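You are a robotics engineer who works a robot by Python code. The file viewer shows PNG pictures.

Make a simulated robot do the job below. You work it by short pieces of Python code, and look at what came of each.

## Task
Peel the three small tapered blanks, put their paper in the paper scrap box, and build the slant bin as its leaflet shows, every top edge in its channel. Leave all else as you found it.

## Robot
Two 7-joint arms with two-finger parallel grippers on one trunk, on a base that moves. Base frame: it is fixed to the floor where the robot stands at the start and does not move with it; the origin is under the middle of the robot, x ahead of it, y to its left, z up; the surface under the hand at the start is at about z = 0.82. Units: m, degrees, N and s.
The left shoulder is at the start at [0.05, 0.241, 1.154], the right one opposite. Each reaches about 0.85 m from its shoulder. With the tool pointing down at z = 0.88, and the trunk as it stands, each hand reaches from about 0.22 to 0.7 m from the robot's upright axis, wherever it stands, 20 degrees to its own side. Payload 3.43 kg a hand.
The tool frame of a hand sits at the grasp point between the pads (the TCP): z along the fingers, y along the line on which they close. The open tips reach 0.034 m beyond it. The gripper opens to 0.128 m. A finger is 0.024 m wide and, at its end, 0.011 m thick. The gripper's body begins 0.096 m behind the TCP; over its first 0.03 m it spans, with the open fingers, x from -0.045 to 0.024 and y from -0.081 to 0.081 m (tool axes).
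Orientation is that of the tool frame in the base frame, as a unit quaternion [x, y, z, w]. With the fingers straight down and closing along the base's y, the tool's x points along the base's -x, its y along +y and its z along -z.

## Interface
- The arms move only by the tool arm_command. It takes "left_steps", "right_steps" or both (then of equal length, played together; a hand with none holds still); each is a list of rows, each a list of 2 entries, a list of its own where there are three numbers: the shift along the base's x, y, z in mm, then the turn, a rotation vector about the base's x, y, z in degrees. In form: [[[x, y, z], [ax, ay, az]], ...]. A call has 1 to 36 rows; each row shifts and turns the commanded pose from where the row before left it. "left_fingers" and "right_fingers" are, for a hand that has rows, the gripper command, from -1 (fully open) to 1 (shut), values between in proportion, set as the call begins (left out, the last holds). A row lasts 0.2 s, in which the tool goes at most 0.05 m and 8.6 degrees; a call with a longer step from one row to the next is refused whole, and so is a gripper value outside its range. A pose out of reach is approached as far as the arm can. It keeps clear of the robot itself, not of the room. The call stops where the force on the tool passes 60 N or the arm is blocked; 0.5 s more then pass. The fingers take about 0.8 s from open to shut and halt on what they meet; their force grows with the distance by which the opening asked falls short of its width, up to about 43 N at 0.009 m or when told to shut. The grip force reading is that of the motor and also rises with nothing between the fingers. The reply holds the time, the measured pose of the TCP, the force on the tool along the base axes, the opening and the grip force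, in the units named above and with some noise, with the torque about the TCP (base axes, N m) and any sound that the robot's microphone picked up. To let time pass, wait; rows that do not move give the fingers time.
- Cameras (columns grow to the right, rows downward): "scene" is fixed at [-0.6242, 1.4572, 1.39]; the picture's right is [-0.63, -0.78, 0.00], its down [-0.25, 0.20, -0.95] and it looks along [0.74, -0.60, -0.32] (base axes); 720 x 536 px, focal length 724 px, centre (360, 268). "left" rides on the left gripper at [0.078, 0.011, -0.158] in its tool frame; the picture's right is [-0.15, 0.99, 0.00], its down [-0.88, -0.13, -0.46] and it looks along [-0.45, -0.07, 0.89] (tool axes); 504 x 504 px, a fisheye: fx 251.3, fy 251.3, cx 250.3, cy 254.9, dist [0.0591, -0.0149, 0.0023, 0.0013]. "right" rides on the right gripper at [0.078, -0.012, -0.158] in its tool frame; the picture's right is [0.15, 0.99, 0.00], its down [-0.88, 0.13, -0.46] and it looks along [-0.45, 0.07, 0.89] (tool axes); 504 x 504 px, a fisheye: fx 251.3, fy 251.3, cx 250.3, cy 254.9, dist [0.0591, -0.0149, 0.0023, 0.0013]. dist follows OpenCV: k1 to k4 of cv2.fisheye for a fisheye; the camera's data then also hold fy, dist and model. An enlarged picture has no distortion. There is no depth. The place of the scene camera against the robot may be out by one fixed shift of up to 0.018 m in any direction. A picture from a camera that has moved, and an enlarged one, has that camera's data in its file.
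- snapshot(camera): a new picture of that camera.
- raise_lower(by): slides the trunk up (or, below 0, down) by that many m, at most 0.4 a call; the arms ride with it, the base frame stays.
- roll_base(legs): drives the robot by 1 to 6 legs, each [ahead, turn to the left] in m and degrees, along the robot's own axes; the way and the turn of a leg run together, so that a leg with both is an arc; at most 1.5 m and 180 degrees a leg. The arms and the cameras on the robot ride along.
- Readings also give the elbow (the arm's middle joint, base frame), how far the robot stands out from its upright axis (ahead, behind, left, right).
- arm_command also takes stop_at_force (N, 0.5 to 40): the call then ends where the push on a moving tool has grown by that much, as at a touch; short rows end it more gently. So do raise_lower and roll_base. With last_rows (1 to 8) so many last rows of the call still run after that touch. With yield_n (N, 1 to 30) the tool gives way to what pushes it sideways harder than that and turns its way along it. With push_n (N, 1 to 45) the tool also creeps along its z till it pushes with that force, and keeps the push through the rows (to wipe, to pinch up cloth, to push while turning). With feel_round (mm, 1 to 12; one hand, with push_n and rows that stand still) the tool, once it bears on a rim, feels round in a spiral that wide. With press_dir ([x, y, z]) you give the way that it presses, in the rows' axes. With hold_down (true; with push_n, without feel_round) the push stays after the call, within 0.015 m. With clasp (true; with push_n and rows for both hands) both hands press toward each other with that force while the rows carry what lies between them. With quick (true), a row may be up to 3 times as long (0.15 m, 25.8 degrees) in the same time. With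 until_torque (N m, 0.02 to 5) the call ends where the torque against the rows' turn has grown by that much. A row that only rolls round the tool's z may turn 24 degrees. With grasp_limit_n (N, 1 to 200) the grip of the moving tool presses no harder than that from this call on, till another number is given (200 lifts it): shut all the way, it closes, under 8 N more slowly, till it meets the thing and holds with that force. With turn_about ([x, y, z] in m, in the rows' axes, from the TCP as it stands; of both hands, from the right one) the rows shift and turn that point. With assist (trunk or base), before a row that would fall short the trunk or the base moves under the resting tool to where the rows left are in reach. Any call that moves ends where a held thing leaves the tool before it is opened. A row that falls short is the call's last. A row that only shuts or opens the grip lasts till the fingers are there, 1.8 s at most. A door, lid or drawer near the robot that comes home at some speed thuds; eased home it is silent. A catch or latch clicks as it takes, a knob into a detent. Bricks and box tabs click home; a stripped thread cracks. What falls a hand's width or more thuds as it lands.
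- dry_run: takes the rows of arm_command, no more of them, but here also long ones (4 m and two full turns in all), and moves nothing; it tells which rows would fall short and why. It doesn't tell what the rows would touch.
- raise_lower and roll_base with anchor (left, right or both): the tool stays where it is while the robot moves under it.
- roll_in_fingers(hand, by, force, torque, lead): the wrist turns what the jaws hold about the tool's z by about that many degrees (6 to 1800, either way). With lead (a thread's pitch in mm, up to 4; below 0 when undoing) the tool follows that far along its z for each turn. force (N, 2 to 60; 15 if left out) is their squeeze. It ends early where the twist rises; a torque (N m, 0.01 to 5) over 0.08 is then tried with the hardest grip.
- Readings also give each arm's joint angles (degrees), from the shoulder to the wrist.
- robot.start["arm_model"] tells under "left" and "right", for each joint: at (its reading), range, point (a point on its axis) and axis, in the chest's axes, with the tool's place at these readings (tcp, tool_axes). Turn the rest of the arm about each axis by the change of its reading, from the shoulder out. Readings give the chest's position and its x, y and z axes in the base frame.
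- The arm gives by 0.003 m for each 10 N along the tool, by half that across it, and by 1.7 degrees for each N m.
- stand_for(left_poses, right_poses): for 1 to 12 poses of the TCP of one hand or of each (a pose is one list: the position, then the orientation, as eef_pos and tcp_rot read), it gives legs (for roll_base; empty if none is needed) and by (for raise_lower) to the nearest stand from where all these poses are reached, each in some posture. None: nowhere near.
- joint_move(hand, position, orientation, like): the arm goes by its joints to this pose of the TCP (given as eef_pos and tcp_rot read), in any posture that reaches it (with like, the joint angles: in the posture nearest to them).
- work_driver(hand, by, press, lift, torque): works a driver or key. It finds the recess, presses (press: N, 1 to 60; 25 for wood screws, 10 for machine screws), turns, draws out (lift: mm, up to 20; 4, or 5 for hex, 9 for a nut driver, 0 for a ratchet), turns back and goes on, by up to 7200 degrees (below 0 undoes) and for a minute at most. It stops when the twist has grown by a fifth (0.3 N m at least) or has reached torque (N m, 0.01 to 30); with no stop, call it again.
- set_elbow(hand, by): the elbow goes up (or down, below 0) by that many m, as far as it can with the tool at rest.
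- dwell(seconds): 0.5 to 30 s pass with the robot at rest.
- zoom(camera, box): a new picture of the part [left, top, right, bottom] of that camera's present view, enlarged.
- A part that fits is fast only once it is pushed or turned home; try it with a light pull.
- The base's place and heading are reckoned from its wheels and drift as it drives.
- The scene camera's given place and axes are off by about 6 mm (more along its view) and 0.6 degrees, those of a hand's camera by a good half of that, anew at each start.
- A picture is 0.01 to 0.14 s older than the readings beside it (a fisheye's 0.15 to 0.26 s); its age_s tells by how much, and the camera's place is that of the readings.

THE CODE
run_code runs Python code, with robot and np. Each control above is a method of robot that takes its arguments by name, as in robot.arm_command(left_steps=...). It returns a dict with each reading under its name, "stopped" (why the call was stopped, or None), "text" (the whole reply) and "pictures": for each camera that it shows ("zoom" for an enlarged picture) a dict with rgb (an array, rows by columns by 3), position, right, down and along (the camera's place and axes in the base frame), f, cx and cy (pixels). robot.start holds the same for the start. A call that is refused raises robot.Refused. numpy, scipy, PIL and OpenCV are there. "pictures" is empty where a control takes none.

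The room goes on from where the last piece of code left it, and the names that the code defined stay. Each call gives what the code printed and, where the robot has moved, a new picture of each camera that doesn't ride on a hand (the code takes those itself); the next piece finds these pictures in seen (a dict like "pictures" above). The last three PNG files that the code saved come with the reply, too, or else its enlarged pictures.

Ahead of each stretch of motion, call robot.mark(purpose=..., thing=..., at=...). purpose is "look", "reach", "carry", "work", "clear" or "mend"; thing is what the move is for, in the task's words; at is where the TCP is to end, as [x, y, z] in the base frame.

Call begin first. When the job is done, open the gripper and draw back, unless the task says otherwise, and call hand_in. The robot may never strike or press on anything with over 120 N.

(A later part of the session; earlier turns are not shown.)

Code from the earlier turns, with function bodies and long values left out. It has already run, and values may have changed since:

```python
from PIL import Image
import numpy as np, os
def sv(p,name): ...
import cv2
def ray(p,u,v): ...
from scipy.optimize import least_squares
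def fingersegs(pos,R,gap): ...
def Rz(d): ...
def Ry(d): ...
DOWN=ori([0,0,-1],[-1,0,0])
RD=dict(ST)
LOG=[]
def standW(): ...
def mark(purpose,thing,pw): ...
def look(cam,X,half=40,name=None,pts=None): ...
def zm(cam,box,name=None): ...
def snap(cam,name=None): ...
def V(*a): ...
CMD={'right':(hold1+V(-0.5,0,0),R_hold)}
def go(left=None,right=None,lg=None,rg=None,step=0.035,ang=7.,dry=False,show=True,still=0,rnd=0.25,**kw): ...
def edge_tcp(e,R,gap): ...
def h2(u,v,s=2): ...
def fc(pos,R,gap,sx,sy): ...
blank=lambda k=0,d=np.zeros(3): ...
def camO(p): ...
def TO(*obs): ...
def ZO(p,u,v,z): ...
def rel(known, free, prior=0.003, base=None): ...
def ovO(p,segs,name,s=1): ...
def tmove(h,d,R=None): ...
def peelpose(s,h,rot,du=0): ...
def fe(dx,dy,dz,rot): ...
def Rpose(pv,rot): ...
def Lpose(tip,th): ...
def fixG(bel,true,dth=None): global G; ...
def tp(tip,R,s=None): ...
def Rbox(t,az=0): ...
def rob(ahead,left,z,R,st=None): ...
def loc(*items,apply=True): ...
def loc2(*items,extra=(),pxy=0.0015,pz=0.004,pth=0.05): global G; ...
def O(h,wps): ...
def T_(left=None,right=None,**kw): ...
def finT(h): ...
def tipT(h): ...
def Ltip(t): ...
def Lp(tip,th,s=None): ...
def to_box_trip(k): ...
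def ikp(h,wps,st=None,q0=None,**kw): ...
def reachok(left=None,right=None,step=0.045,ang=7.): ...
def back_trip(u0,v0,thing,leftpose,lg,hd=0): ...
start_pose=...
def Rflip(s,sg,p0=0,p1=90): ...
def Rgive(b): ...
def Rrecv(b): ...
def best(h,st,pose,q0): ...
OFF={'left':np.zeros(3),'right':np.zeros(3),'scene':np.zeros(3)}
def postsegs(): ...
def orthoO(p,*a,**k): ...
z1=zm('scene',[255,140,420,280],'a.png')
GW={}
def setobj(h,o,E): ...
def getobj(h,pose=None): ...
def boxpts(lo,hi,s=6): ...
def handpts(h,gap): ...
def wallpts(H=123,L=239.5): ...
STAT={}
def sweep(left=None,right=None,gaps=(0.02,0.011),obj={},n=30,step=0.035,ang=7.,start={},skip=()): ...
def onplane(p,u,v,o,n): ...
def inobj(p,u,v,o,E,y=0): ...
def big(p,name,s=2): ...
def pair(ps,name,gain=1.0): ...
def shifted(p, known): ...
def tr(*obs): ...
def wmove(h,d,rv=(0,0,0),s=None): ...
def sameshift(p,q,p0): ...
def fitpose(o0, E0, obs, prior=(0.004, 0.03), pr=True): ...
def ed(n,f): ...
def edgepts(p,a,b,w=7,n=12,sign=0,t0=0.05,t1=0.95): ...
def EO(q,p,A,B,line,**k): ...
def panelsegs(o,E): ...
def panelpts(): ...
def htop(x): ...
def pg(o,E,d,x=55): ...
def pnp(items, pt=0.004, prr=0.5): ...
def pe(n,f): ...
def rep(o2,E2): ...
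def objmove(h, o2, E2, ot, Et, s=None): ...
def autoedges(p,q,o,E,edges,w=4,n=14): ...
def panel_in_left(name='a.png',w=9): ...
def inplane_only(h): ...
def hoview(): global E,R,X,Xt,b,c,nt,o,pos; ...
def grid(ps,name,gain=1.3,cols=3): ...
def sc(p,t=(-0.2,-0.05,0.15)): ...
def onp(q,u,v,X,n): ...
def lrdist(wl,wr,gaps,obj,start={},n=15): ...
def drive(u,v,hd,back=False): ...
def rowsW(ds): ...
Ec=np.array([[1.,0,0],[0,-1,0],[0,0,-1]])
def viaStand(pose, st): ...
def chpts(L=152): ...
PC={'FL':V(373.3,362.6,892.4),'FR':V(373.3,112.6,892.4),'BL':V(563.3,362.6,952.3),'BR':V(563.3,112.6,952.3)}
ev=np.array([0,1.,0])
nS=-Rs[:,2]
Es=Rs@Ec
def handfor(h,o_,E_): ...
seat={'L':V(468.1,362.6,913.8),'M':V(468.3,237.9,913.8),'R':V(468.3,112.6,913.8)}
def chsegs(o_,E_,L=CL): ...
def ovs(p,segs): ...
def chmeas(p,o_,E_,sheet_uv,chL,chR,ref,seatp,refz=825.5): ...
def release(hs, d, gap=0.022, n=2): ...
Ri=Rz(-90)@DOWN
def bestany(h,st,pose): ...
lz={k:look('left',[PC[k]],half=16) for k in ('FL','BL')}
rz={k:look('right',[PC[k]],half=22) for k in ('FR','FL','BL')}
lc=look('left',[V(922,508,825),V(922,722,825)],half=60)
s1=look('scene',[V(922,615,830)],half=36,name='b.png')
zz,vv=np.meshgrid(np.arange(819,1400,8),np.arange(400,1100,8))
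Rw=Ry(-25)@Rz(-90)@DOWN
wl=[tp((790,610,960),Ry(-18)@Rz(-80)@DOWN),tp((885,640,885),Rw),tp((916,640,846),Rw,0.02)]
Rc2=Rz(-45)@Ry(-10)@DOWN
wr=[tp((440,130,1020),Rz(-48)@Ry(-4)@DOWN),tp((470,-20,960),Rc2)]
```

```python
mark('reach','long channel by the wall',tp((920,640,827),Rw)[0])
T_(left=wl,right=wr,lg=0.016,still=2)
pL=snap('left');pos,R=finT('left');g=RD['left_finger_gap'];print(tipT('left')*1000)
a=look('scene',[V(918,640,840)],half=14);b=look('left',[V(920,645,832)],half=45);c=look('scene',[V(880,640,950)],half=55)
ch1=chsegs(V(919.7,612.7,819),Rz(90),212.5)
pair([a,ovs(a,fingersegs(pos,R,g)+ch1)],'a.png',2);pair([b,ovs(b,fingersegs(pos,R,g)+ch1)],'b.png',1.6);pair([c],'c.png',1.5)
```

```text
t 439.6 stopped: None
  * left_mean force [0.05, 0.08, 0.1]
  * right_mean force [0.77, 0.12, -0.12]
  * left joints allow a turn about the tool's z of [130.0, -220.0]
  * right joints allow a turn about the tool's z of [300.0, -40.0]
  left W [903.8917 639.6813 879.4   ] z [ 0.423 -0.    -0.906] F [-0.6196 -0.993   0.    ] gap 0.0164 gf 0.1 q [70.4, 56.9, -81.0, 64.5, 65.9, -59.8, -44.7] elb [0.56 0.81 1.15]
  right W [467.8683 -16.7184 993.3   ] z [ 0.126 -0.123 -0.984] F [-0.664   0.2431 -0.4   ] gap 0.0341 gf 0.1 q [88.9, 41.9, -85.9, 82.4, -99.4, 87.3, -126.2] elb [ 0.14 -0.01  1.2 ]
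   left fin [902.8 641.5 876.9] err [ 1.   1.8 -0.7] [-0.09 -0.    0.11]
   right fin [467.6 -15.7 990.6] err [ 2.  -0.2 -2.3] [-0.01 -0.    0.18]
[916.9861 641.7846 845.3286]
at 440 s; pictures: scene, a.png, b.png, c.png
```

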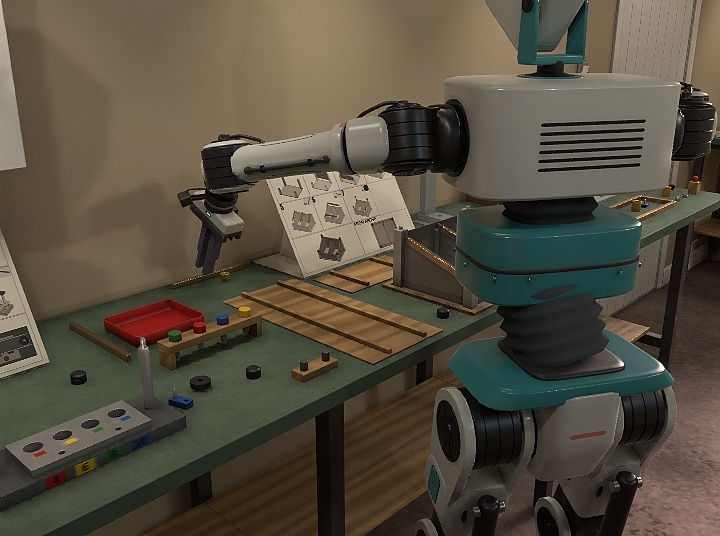

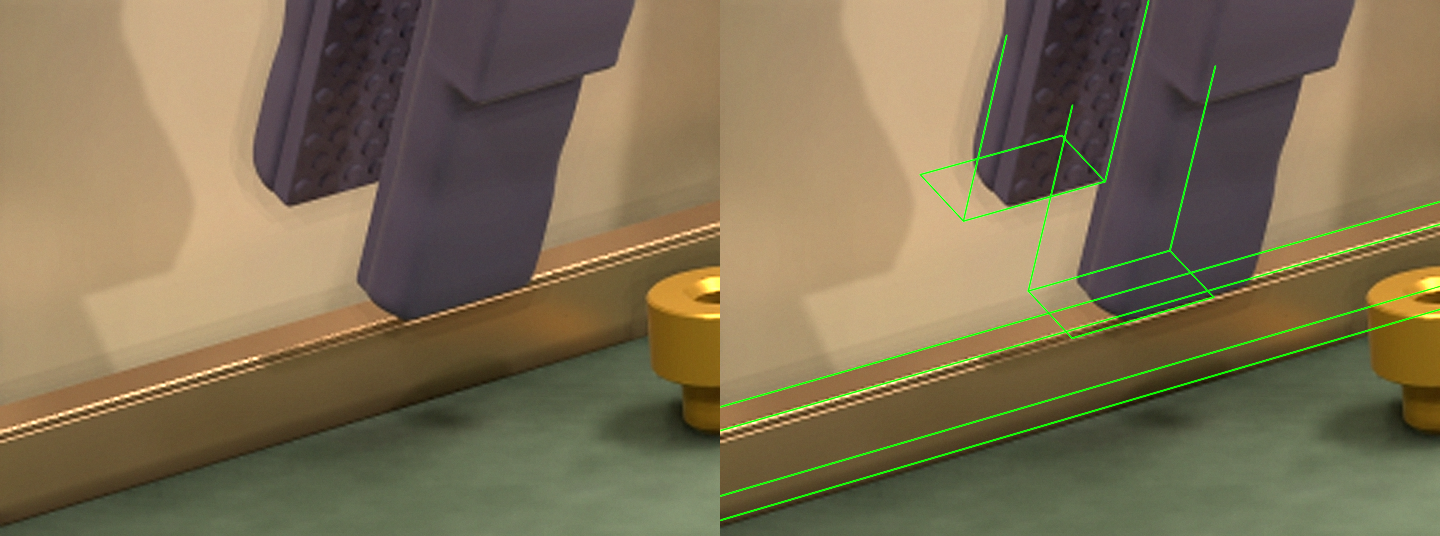

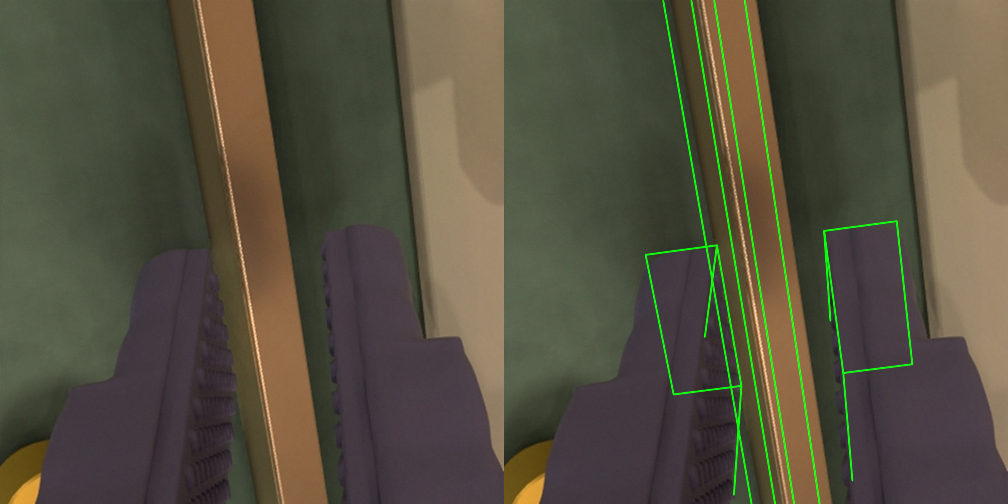

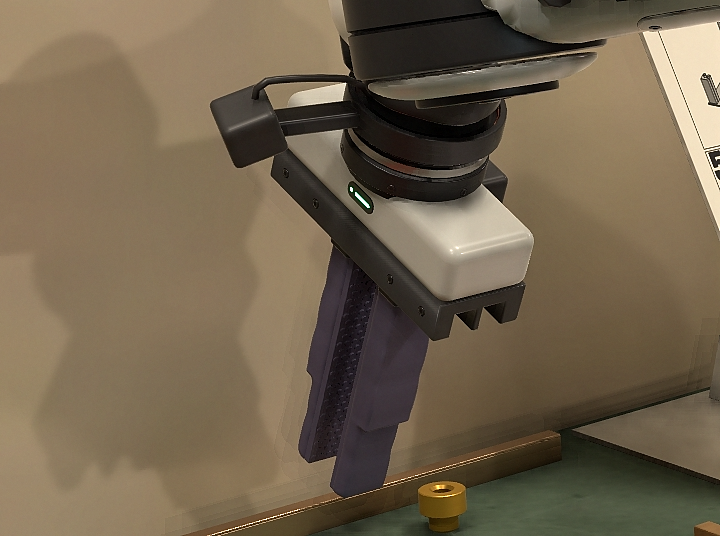

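```python
def handoff(h,fobs,lobs,pobs=()):
    # fobs: (cam dict,u,v,Xmodel on hand); lobs: own camera (pic,u,v,A,B) in W mm ; pobs: own camera (pic,u,v,X)
    fr_=[(ray(q,u,v),X) for q,u,v,X in fobs];lr=[(ray(camO(p),u,v),V(*A),V(*B)) for p,u,v,A,B in lobs];pr_=[(ray(camO(p),u,v),V(*X)) for p,u,v,X in pobs]
    def res(t):
        r=[]
        for (c_,d),X in fr_: w=X+t-c_;r+=list((w-d*(w@d))/0.0004)
        for (c_,d),A,B in lr: n=np.cross(d,B-A);r.append((A-c_-t)@n/np.linalg.norm(n)/0.0003)
        for (c_,d),X in pr_: w=X-c_-t;r+=list((w-d*(w@d))/0.0004)
        return np.r_[r,t/0.006]
    s=least_squares(res,np.zeros(3),x_scale=0.001);print('res',(s.fun[:-3]*.35).round(1),'t',(s.x*1000).round(1));return s.x
q=camO(a)
e1=edgepts(b,(252,0),(326,500))[0];e2=edgepts(b,(167,0),(207,235))[0]
t=handoff('left',[(q,289,205,fc(pos,R,g,1,1)),(q,357,281,fc(pos,R,g,1,-1))],
   [(b,*x,(923.9,500,831.6),(923.9,720,831.6)) for x in e1]+[(b,*x,(915.5,500,818.7),(915.5,720,818.7)) for x in e2])
b2=look('left',[V(920,719,832)],half=22,name='b.png')
print((tipT('left')+t)*1000)
print('yaw',[ZO(b,*x,0.8316) for x in e1])
```

```text
res [ 0.1  0.1 -0.1 -0.1 -0.1 -0.  -0.3 -0.8  0.6  0.4] t [-2.  -6.2  0.6]
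[914.9865 635.6129 845.9576]
yaw [array([925.8979, 682.0144, 831.6   ]), array([926.3901, 602.0502, 831.6   ])]
at 440 s; pictures: b.png
```

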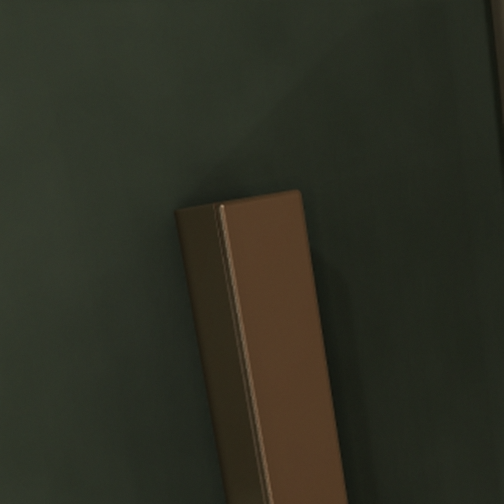

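```python
print(ZO(b2,262,197,0.8316)+t*1000)
OFF['left']=OFF['left']+t
r=go(left=[wmove('left',(5.2,4,-7),s=0.005),wmove('left',(5.2,4,-20.5),s=0.003)],stop_at_force=3,rnd=0,still=1)
pos,R=finT('left');g=RD['left_finger_gap'];print(tipT('left')*1000)
a=look('scene',[V(918,640,835)],half=14);b=look('left',[V(920,645,832)],half=45)
pair([a,ovs(a,fingersegs(pos,R,g)+ch1)],'a.png',2);pair([b,ovs(b,fingersegs(pos,R,g)+ch1)],'b.png',1.6)
```

```text
[919.518  719.0678 832.2289]
t 441.9 stopped: stopped in row 9 (left hand): the force on the tool changed by as much as was asked; the commanded pose now lies on the row's line, as far along as the tool got
  * left joints allow a turn about the tool's z of [130.0, -220.0]
  * stopped in row 9 (left hand) the force on the tool changed by as much as was asked; the commanded pose now lies on the row's line, as far along as the tool got
  left W [907.4313 643.8371 859.8   ] z [ 0.423 -0.    -0.906] F [-0.4713  1.6334  0.6   ] gap 0.016 gf 0.1 q [68.4, 55.5, -80.9, 61.3, 66.1, -57.2, -46.0] elb [0.56 0.8  1.14]
  right W [467.7705 -16.6976 993.2   ] z [ 0.126 -0.123 -0.984] F [ 0.3142  0.0356 -0.6   ] gap 0.0341 gf 0.0 q [88.8, 41.9, -85.9, 82.5, -99.4, 87.2, -126.2] elb [ 0.14 -0.01  1.2 ]
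   left fin [906.9 644.7 858.1] err [-0.1  1.   1. ] [-0.08 -0.02  0.22]
[919.1008 638.8365 827.1615]
at 442 s; pictures: scene, a.png, b.png
```

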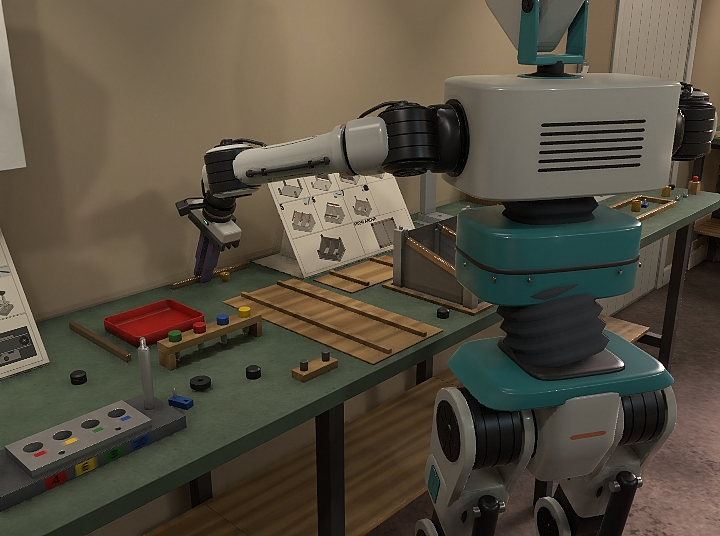

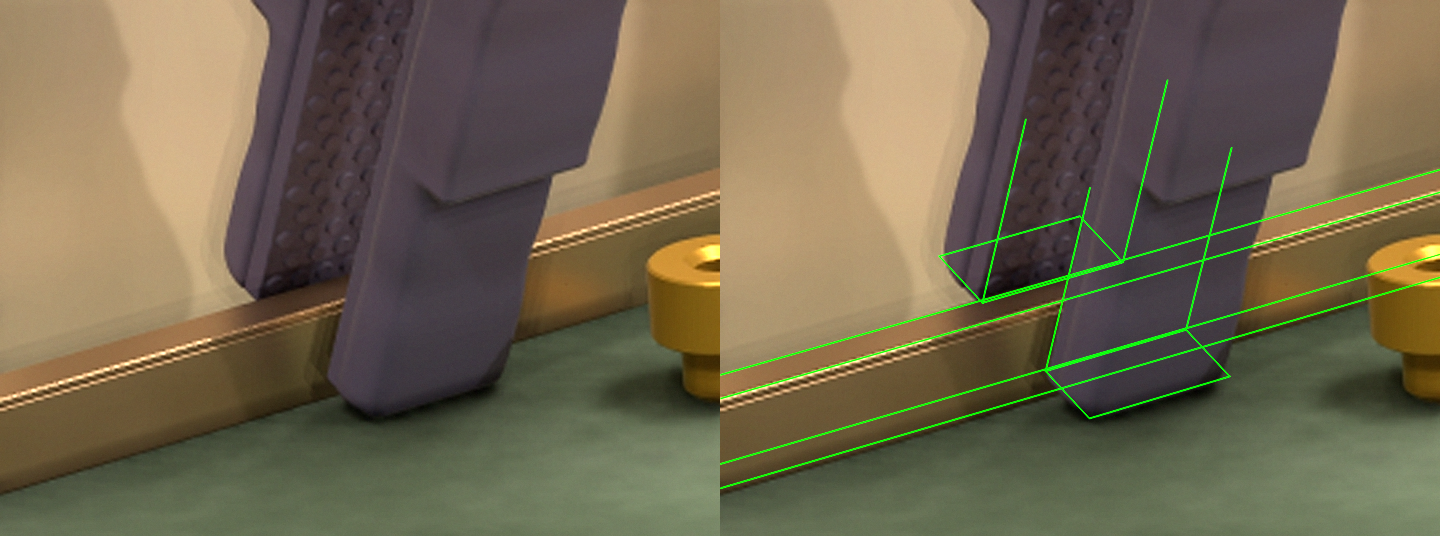

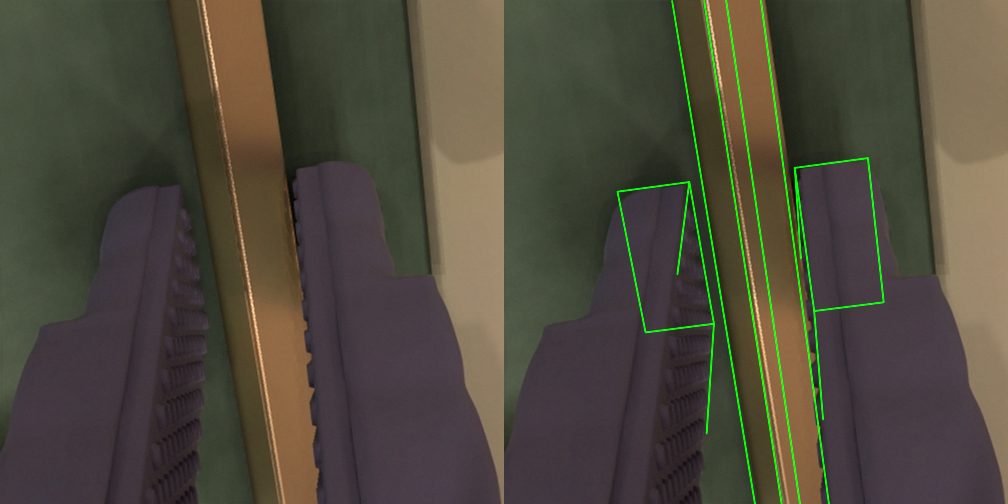

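```python
r=go(left=[wmove('left',(0.3,0,-2.3))],lg=0,still=4)
pos,R=finT('left');g=RD['left_finger_gap'];print(tipT('left')*1000)
a=look('scene',[V(918,665,835)],half=20);b=look('left',[V(920,665,832)],half=55)
pair([a],'a.png',2);pair([b],'b.png',1.6)
```

```text
t 442.9 stopped: None
  * left_mean force [-2.0, 0.13, 7.32]
  * right_mean force [-0.15, -0.11, -0.07]
  * left joints allow a turn about the tool's z of [130.0, -220.0]
  left W [906.8088 644.2759 860.9   ] z [ 0.424 -0.005 -0.905] F [-2.6827  0.3647  7.5   ] gap 0.0082 gf 43.3 q [68.5, 55.5, -80.8, 61.3, 66.0, -57.2, -45.9] elb [0.56 0.8  1.15]
  right W [466.7508 -16.6857 993.9   ] z [ 0.126 -0.123 -0.984] F [0.2223 0.5662 0.7   ] gap 0.0341 gf 0.0 q [88.8, 41.9, -85.9, 82.5, -99.5, 87.2, -126.2] elb [ 0.14 -0.01  1.2 ]
   left fin [906.6 644.2 859.8] err [-0.6 -0.4  3.9] [-0.16 -0.23 -0.07]
[918.9209 638.3085 828.8639]
at 443 s; pictures: scene, a.png, b.png
```

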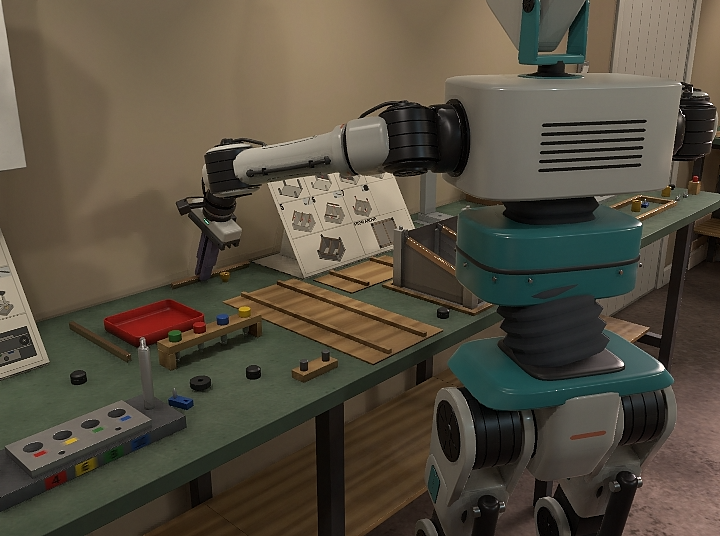

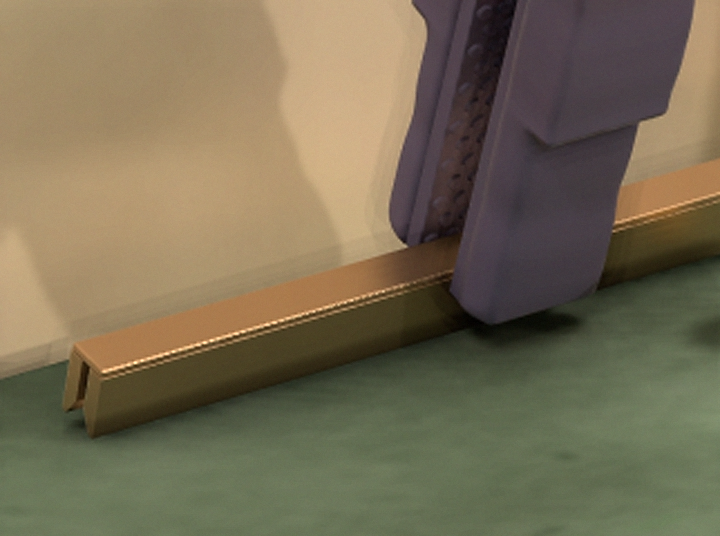

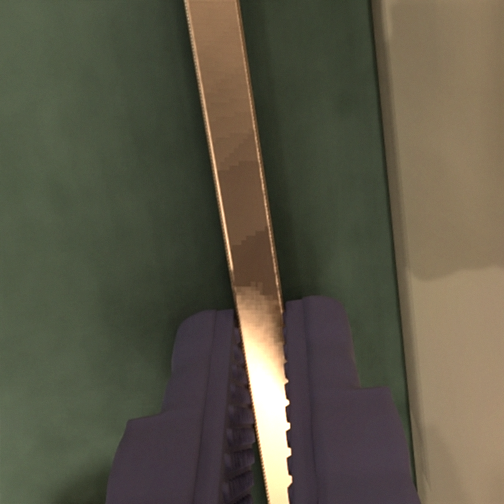

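```python
GW['left']=(np.array([-0.0256,0,0.0429]),Ec)
El=Ri@Ec;up=np.array([0,0,1.])
seat['B']=V(563.3,237.9,945.0);seat['F']=V(373.3,238.2,882.3)
w0=[wmove('left',(-6,0,18),s=0.01),wmove('left',(-25,0,60))]
OFF['left']=V(0,-2.5,0)
wl=w0+O('left',[tp((770,560,985),Ry(-15)@Ri),tp((600,320,1010),Ry(-2)@Ri),handfor('left',seat['B']+0.04*up,El),handfor('left',seat['B']+0.018*up,El)+(0.012,)])
ikp('left',wl);sweep(wl,None,gaps=(0.008,0.034),obj={'left':chpts(212.5)},n=40)
if reachok(left=wl):
    mark('carry','long channel for the back wall',wl[-1][0])
    go(left=wl,still=2,step=0.033)
    oL,EL=getobj('left');print(oL*1000)
    sL=look('scene',[seat['B']+V(0,60,10)],half=30);lo=look('left',[V(563,352,955)],half=32);lo2=look('left',[V(563,300,900)],half=45)
    rx=look('right',[V(563,128,955)],half=22)
    pair([sL,ovs(sL,chsegs(oL,EL,212.5))],'a.png',1.6);grid([lo,lo2,rx],'b.png')
```

```text
left [ 70.  57. -81.  65.  65. -59. -44.] err 0.000 elbow [0.56 0.81 1.15] wrist [0.8  0.64 1.09]
left [ 73.  62. -80.  75.  65. -65. -41.] err 0.000 elbow [0.55 0.83 1.17] wrist [0.78 0.64 1.13]
left [ 84.  61. -76.  96.  74. -93. -25.] err 0.000 elbow [0.56 0.83 1.2 ] wrist [0.7  0.56 1.25]
left [ 94.  22. -84.  83.  91. -98.   2.] err 0.000 elbow [0.58 0.62 1.24] wrist [0.59 0.32 1.28]
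left [ 92.  11. -83.  75.  90. -97.   5.] err 0.000 elbow [0.57 0.56 1.23] wrist [0.56 0.27 1.26]
left [ 89.  11. -83.  75.  87. -96.   5.] err 0.000 elbow [0.57 0.56 1.21] wrist [0.56 0.27 1.24]
{('left', 'wall'): (8, 0), ('left', 'knob'): (17, 0), ('left', 'table'): (4, 0), ('left_obj', 'wall'): (18, 0), ('left_obj', 'knob'): (24, 4), ('left_obj', 'table'): (0, 0), ('left_obj', 'leaflet'): (2, 11), ('left', 'BL'): (51, 31), ('left_obj', 'BL'): (6, 39), ('left', 'back'): (26, 39), ('left', 'pL'): (71, 31), ('left_obj', 'back'): (17, 39), ('left_obj', 'pM'): (15, 39), ('left_obj', 'pL'): (22, 39), ('left_obj', 'BR'): (11, 39), ('left_obj', 'chL'): (33, 39), ('left_obj', 'chM'): (30, 39), ('left', 'pM'): (29, 39), ('left_obj', 'pR'): (26, 39), ('left', 'chM'): (36, 39), ('left_obj', 'chR'): (35, 39)}
every row is in reach
t 448.0 stopped: None
  * left_mean force [2.45, 1.42, 8.69]
  * right_mean force [0.14, 0.16, 0.1]
  * left joints allow a turn about the tool's z of [170.0, -170.0]
  left W [ 564.9285  265.38   1012.9   ] z [ 0.004 -0.015 -1.   ] F [ 3.2934  1.5502 10.2   ] gap 0.0082 gf 42.8 q [84.7, 11.2, -75.8, 75.5, 81.2, -100.6, 4.3] elb [0.57 0.56 1.19]
  right W [466.9583 -15.7075 993.9   ] z [ 0.126 -0.122 -0.984] F [ 0.8804 -0.1868  0.4   ] gap 0.0341 gf 0.1 q [88.5, 42.0, -86.0, 82.5, -99.6, 86.9, -126.1] elb [ 0.14 -0.01  1.21]
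   left fin [ 564.3  266.6 1012.1] err [1.  0.6 6.2] [-0.69 -0.2   0.24]
[564.5622 237.9878 969.4658]
at 448 s; pictures: scene, a.png, b.png
```

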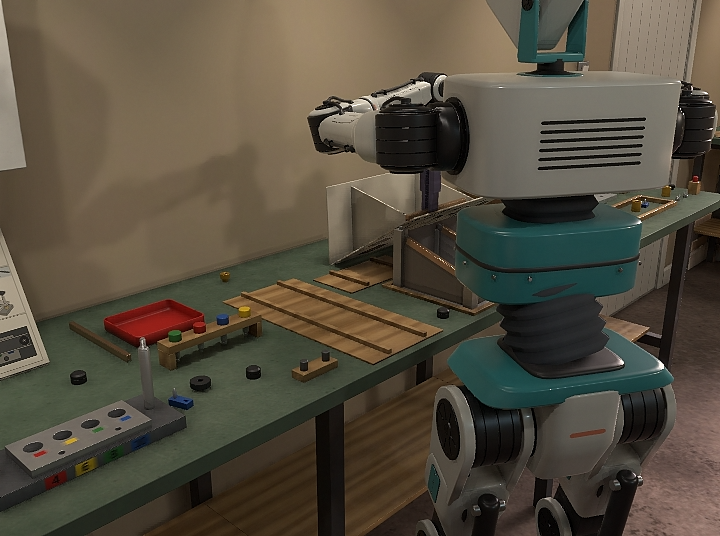

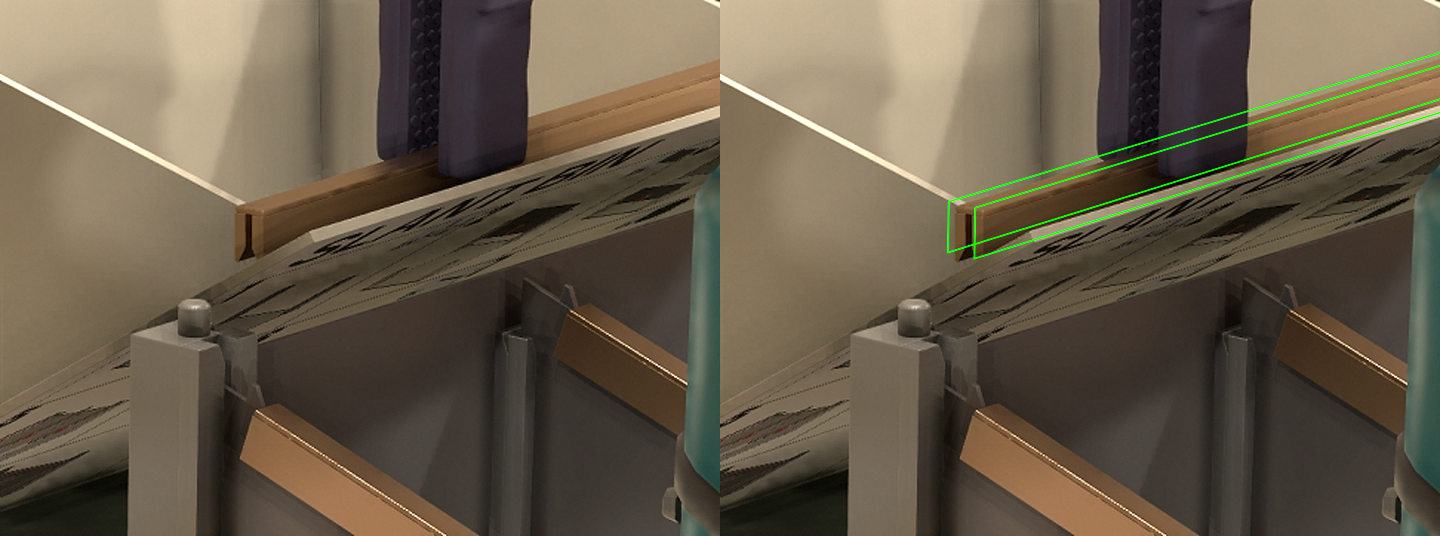

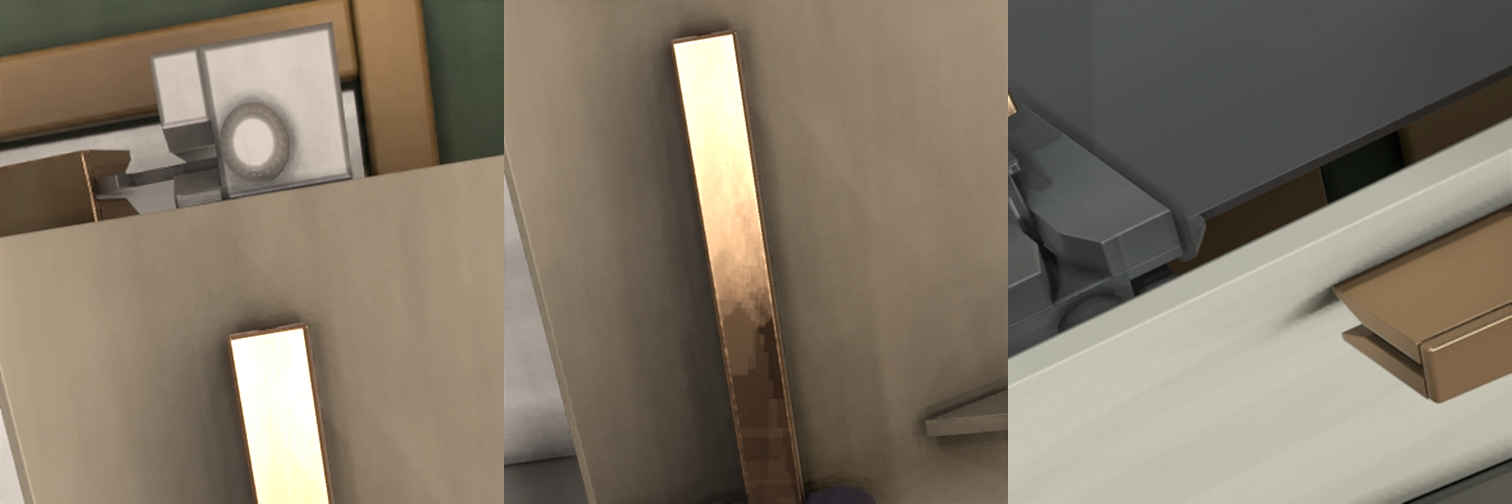

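```python
a=zm('scene',[300,150,480,300],'a.png')
pL=snap('left');pR=snap('right')
big(pL,'b.png');big(pR,'c.png')
print(r['text'] if False else LOG[-1].get('heard'), [l.get('heard') for l in LOG[-3:]])
```

```text
None [None, None, None]
at 448 s; pictures: a.png, b.png, c.png
```

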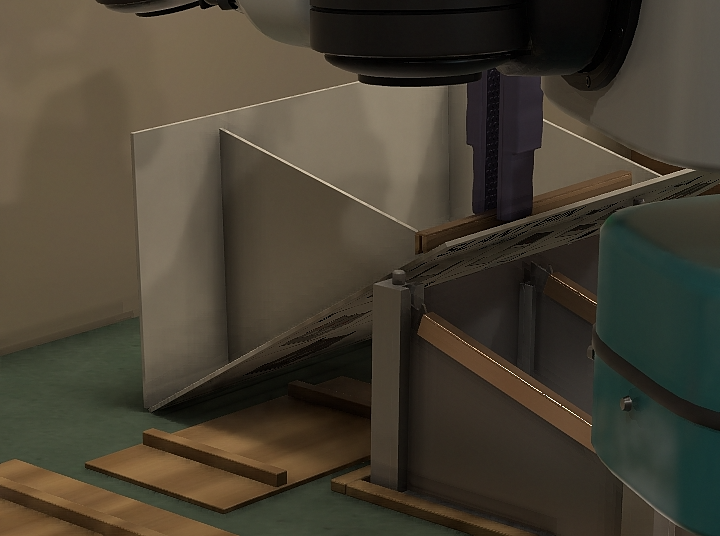

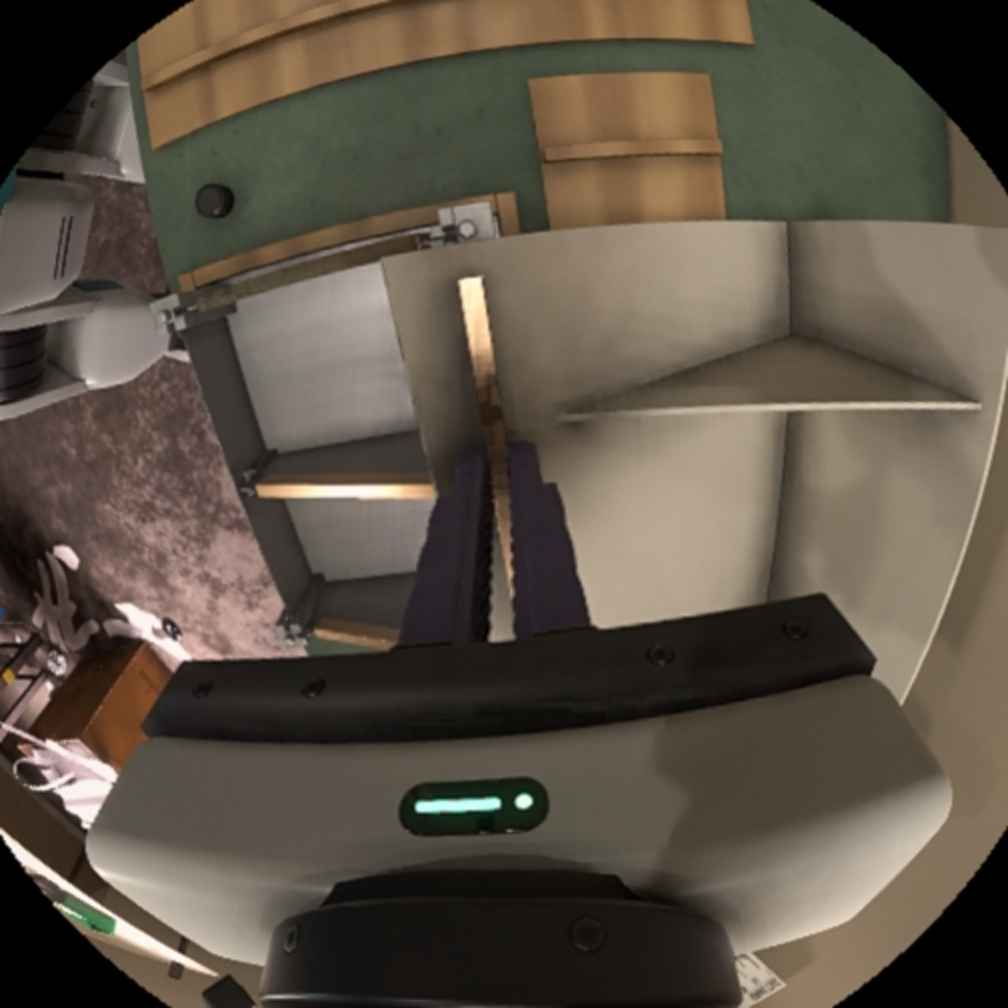

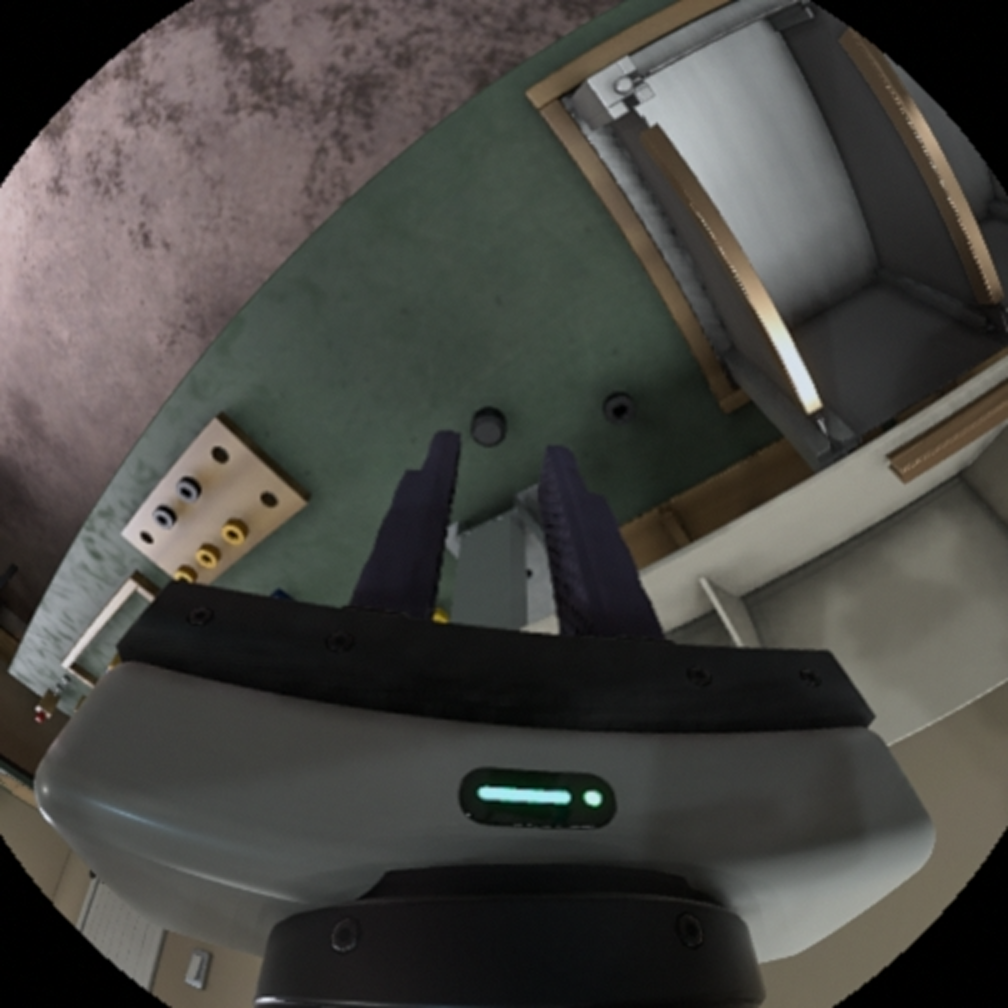

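```python
A=a
for nm,s_,l_ in (('base rear-left',(132,132),(1004,229)),('pivot left',(150,409),(789,222)),('board top-left',(447,243),(383,258)),('gusset on base',(221,128),(981,405)),('gusset root',(228,362),(793,337))):
    print(nm,TO((A,*s_),(pL,*h2(*l_))))
S0=dict(robot.start['pictures']['scene']);S0['cam']='scene'
print('old base rear-left',ZO(lc,47,447,0.822),ZO(s1,670,181,0.822))
print('old front-left',ZO(z1,233,528,0.8195),'front-right',ZO(z1,673,383,0.8195))
fl=ZO(z1,233,528,0.8195)
print('old top-left on plane v',onp(camO(z1),53,66,fl,ev))
b=look('right',[V(545,60,980)],half=90,name='b.png');c=look('left',[V(700,200,950)],half=120,name='c.png')
Image.fromarray(cv2.resize(np.ascontiguousarray(S0['rgb'][120:300,230:470]).astype(np.uint8),None,fx=4,fy=4,interpolation=cv2.INTER_CUBIC)).save('a.png')
```

```text
base rear-left (array([ 789.9642,  363.8447, 1009.3848]), array([3.3519, 3.3519]))
pivot left (array([782.1444, 363.1615, 822.7563]), array([1.4993, 1.4993]))
board top-left (array([533.0373, 355.7113, 981.6416]), array([0.8988, 0.8988]))
gusset on base (array([ 791.0755,  282.1097, 1001.83  ]), array([0.2565, 0.2565]))
gusset root (array([780.9896, 282.7692, 836.4751]), array([2.4909, 2.4909]))
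old base rear-left [942.3714 474.5904 822.    ] [940.5518 479.4135 822.    ]
old front-left [761.4105 468.5343 819.5   ] front-right [762.9514  46.4351 819.5   ]
old top-left on plane v [ 913.6405  468.5343 1080.2887]
at 448 s; pictures: b.png, c.png, a.png
```

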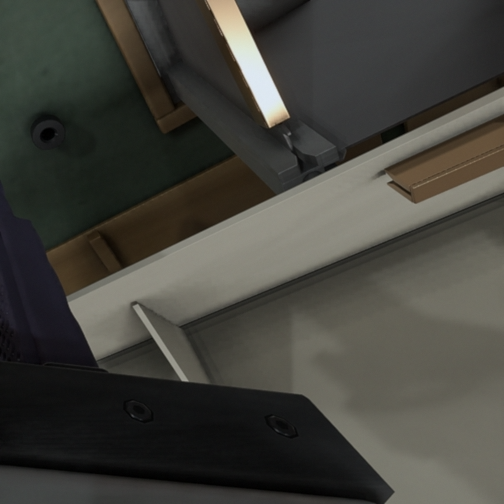

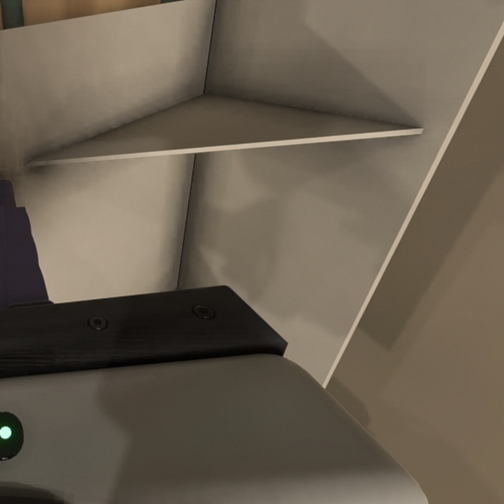

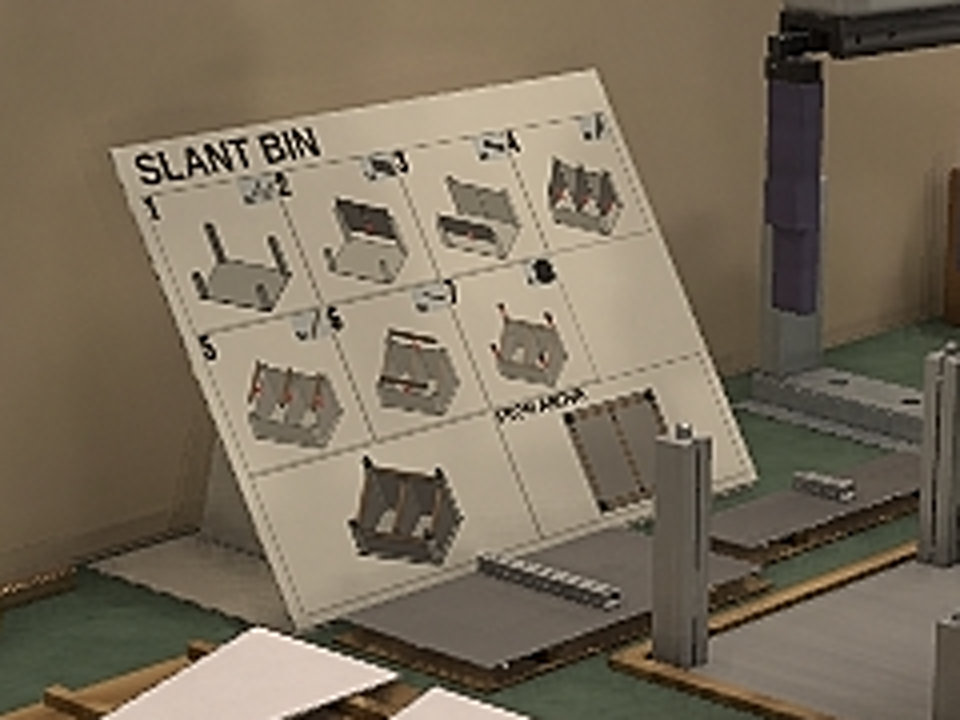

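```python
s0=snap('scene');sv(s0,'a.png')
z_=zm('scene',[200,110,520,350]);sv(z_,'b.png')
pl=snap('left');pr=snap('right');pair([pl,pr],'c.png',1.2)
print(finT('left'),finT('right'),CMD.keys(), start_pose('left'))
print({k:v for k,v in RD.items() if 'force' in k or 'open' in k})
print(STAT.keys())
```

```text
(array([0.5643, 0.2641, 1.0121]), array([[-0.0042,  1.    ,  0.0036],
       [ 0.9999,  0.0042, -0.0121],
       [-0.0121,  0.0035, -0.9999]])) (array([ 0.4678, -0.0156,  0.9922]), array([[-0.6986,  0.7048,  0.1235],
       [ 0.6941,  0.7094, -0.1223],
       [-0.1738,  0.0003, -0.9848]])) dict_keys(['right', 'left']) (array([0.5643, 0.2666, 1.0121]), array([[-0.0042,  1.    ,  0.0036],
       [ 0.9999,  0.0042, -0.0121],
       [-0.0121,  0.0035, -0.9999]]))
{'left_contact_force': [2.9, 2.2, 10.2], 'left_gripper_force': 42.8, 'right_contact_force': [0.9, 0.0, 0.4], 'right_gripper_force': 0.1, 'left_mean force': [2.45, 1.42, 8.69], 'right_mean force': [0.14, 0.16, 0.1]}
dict_keys(['FL', 'FR', 'BL', 'BR', 'leaflet', 'damper', 'back', 'front', 'pR', 'pM', 'pL', 'box', 'wall', 'knob', 'chL', 'chM', 'chR'])
at 448 s; pictures: a.png, b.png, c.png
```

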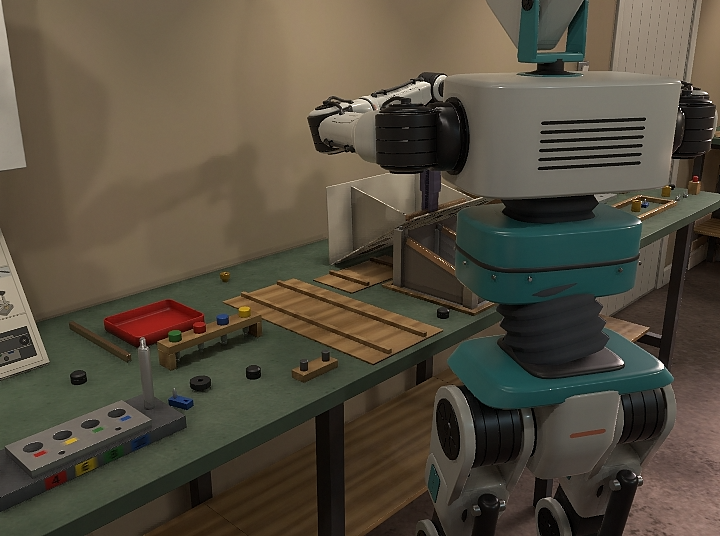

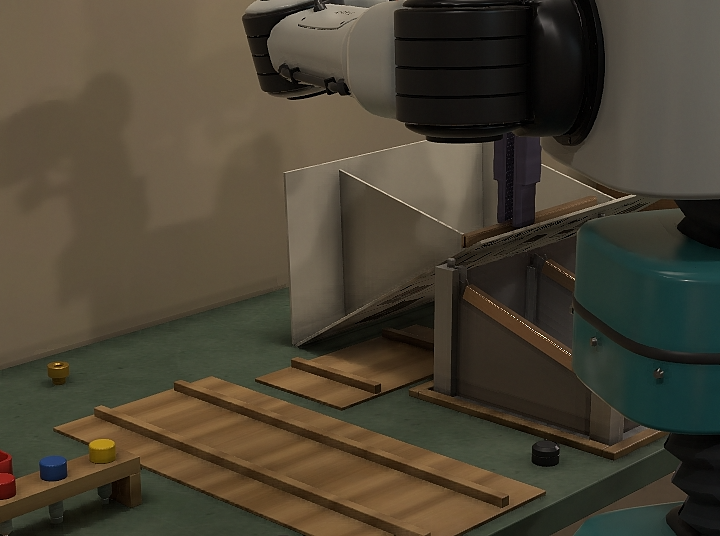

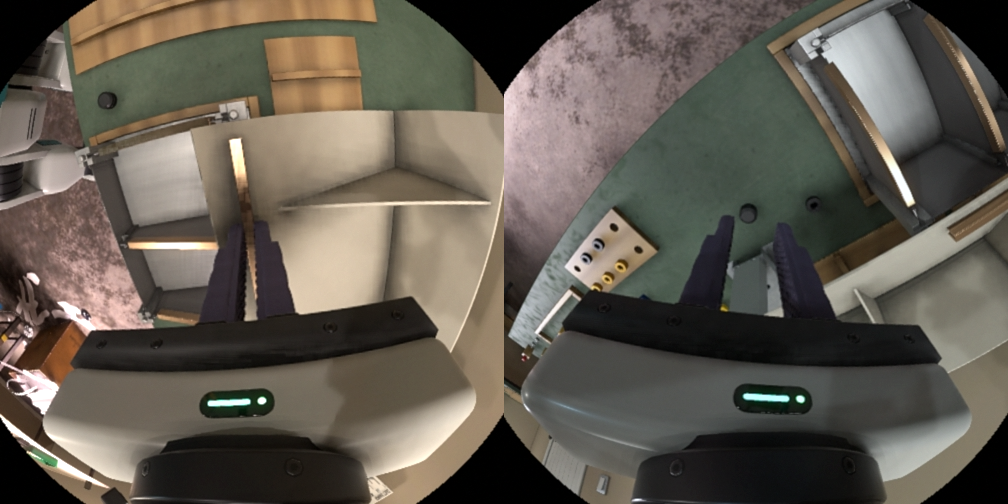

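```python
def easelpts(piv,th,yaw=0,W=423,Lb=186,Lp=296,s=6):
    # piv: left pivot corner mm; th: tip angle deg (0 upright, 90 base vertical)
    P=[]
    ys=np.linspace(0,-W,int(W/s)+1)
    for t in np.arange(0,Lb+1,s):
        P+=[(t,y,0) for y in ys]
    b=np.array([np.cos(np.radians(60)),0,np.sin(np.radians(60))])
    for t in np.arange(0,Lp+1,s):
        P+=[(t*b[0],y,t*b[2]) for y in ys]
    for y in (-81,-W+81):
        for a in np.linspace(0,1,30):
            for c in np.linspace(0,1-a,max(2,int(30*(1-a)))):
                P.append((a*179+c*235*b[0],y,c*235*b[2]))
    P=np.array(P)/1000
    return V(*piv)+P@(Rz(yaw)@Ry(-th)).T
STAT['leaflet']=easelpts((782,363,823),87.5)
print(STAT['leaflet'].min(0),STAT['leaflet'].max(0))
El=Ri@Ec
hov=handfor('left',seat['F']+np.array([0,0,0.016]),El)
p0,R0=finT('left')
wl=[(p0+V(-3,0,48),Ri),(np.array([0.46,hov[0][1],p0[2]+0.048]),Ri),(hov[0]+V(0,0,60),Ri),(hov[0],Ri,0.02)]
print(hov[0])
sweep(left=wl,gaps=(0.008,0.034),obj={'left':chpts(212.5)},n=60)
# clearance after the first 20 mm of lift
sweep(left=wl,gaps=(0.008,0.034),obj={'left':chpts(212.5)},n=60,start={'left':(p0+V(-2,0,35),Ri)})
reachok(left=O('left',wl))
print(ikp('left',wl))
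```

```text
[ 0.534 -0.06   0.823] [0.7901 0.363  1.0088]
[0.3733 0.2638 0.9412]
{('left', 'BL'): (78, 0), ('left', 'leaflet'): (6, 0), ('left', 'back'): (32, 0), ('left', 'pM'): (21, 59), ('left', 'chM'): (19, 59), ('left_obj', 'BL'): (11, 0), ('left_obj', 'BR'): (13, 0), ('left_obj', 'leaflet'): (3, 0), ('left_obj', 'back'): (22, 0), ('left_obj', 'pR'): (21, 59), ('left_obj', 'pM'): (11, 59), ('left_obj', 'pL'): (20, 59), ('left_obj', 'chL'): (23, 59), ('left_obj', 'chM'): (19, 59), ('left_obj', 'chR'): (24, 59), ('right', 'leaflet'): (35, 0), ('left_obj', 'FL'): (8, 59), ('left_obj', 'FR'): (9, 59), ('left_obj', 'front'): (15, 59), ('left', 'front'): (24, 59), ('left', 'FL'): (76, 59), ('left_obj', 'table'): (79, 59)}
{('left', 'leaflet'): (35, 0), ('left', 'back'): (67, 0), ('left', 'pM'): (21, 59), ('left', 'chM'): (19, 59), ('left_obj', 'BL'): (45, 0), ('left_obj', 'BR'): (45, 0), ('left_obj', 'leaflet'): (32, 0), ('left_obj', 'back'): (58, 0), ('left_obj', 'pR'): (21, 59), ('left_obj', 'pM'): (11, 59), ('left_obj', 'pL'): (20, 59), ('left_obj', 'chL'): (23, 59), ('left_obj', 'chM'): (19, 59), ('left_obj', 'chR'): (24, 59), ('right', 'leaflet'): (35, 0), ('left_obj', 'FL'): (8, 58), ('left_obj', 'FR'): (9, 58), ('left_obj', 'front'): (15, 59), ('left', 'front'): (24, 59), ('left', 'FL'): (76, 59), ('left_obj', 'table'): (79, 59)}
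every row is in reach
left [ 96.  11. -84.  73.  94. -98.   4.] err 0.000 elbow [0.56 0.56 1.25] wrist [0.56 0.26 1.3 ]
left [ 96.   7. -83.  88.  96. -98.  23.] err 0.000 elbow [0.56 0.55 1.25] wrist [0.46 0.26 1.3 ]
left [ 88.   1. -85.  97.  89. -96.  37.] err 0.000 elbow [0.54 0.51 1.21] wrist [0.37 0.26 1.24]
left [ 80.   1. -88.  97.  81. -93.  37.] err 0.000 elbow [0.54 0.52 1.17] wrist [0.37 0.26 1.18]
[array([ 95.9363,  10.595 , -84.0304,  73.2433,  93.5943, -98.4179,   4.402 ]), array([ 96.3806,   7.3121, -83.276 ,  88.0151,  96.1146, -97.7067,  22.6717]), array([ 88.0578,   0.5526, -84.5619,  96.9825,  88.7176, -95.6121,  37.4595]), array([ 80.3378,   0.809 , -88.077 ,  96.6206,  80.5917, -92.8569,  36.5993])]
at 448 s; pictures: scene
```

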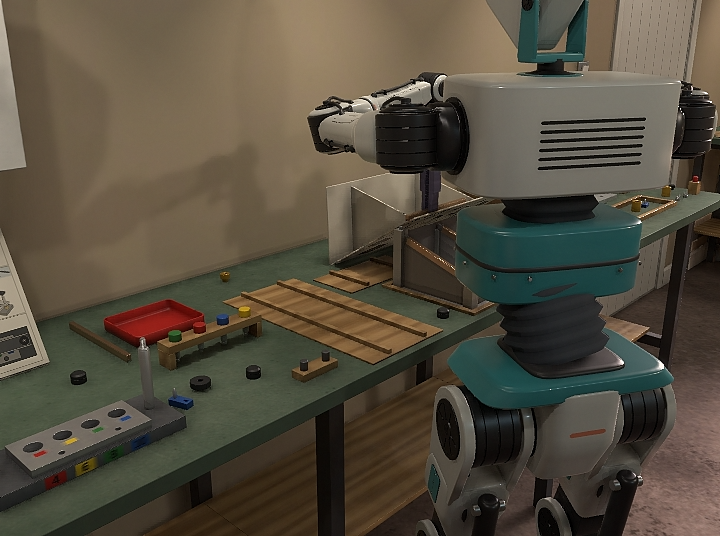

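```python
hov=handfor('left',seat['F']+np.array([0,0,0.018]),El)
wl=[(p0+V(-3,0,48),Ri),(np.array([0.46,hov[0][1],p0[2]+0.046]),Ri),(hov[0]+V(0,0,55),Ri),(hov[0],Ri,0.02)]
mark('carry','long channel for the front wall',hov[0])
CMD.pop('left',None)
T_(left=wl,still=2)
pl=snap('left');pr=snap('right')
o_,E_=getobj('left')
a=ovs(pl,chsegs(o_,E_,212.5))
pair([pl,a,pr],'a.png',1.2)
```

```text
t 451.1 stopped: None
  * left_mean force [-0.14, 0.26, -0.92]
  * right_mean force [0.25, -0.32, -0.14]
  * left joints allow a turn about the tool's z of [200.0, -140.0]
  left W [374.6057 265.4819 938.    ] z [-0.005  0.009 -1.   ] F [ 0.1245  0.5869 -1.    ] gap 0.0082 gf 43.1 q [82.9, 1.0, -91.0, 96.1, 83.4, -89.9, 36.4] elb [0.54 0.51 1.18]
  right W [466.9524 -16.2174 993.7   ] z [ 0.126 -0.123 -0.984] F [ 0.5929  0.3853 -1.    ] gap 0.0341 gf 0.0 q [87.9, 41.9, -85.1, 82.5, -100.2, 87.2, -126.2] elb [ 0.14 -0.02  1.21]
   left fin [372.7 266.4 936.6] err [-0.6  0.1 -6.6] [ 0.61  0.34 -0.21]
at 451 s; pictures: scene, a.png
```

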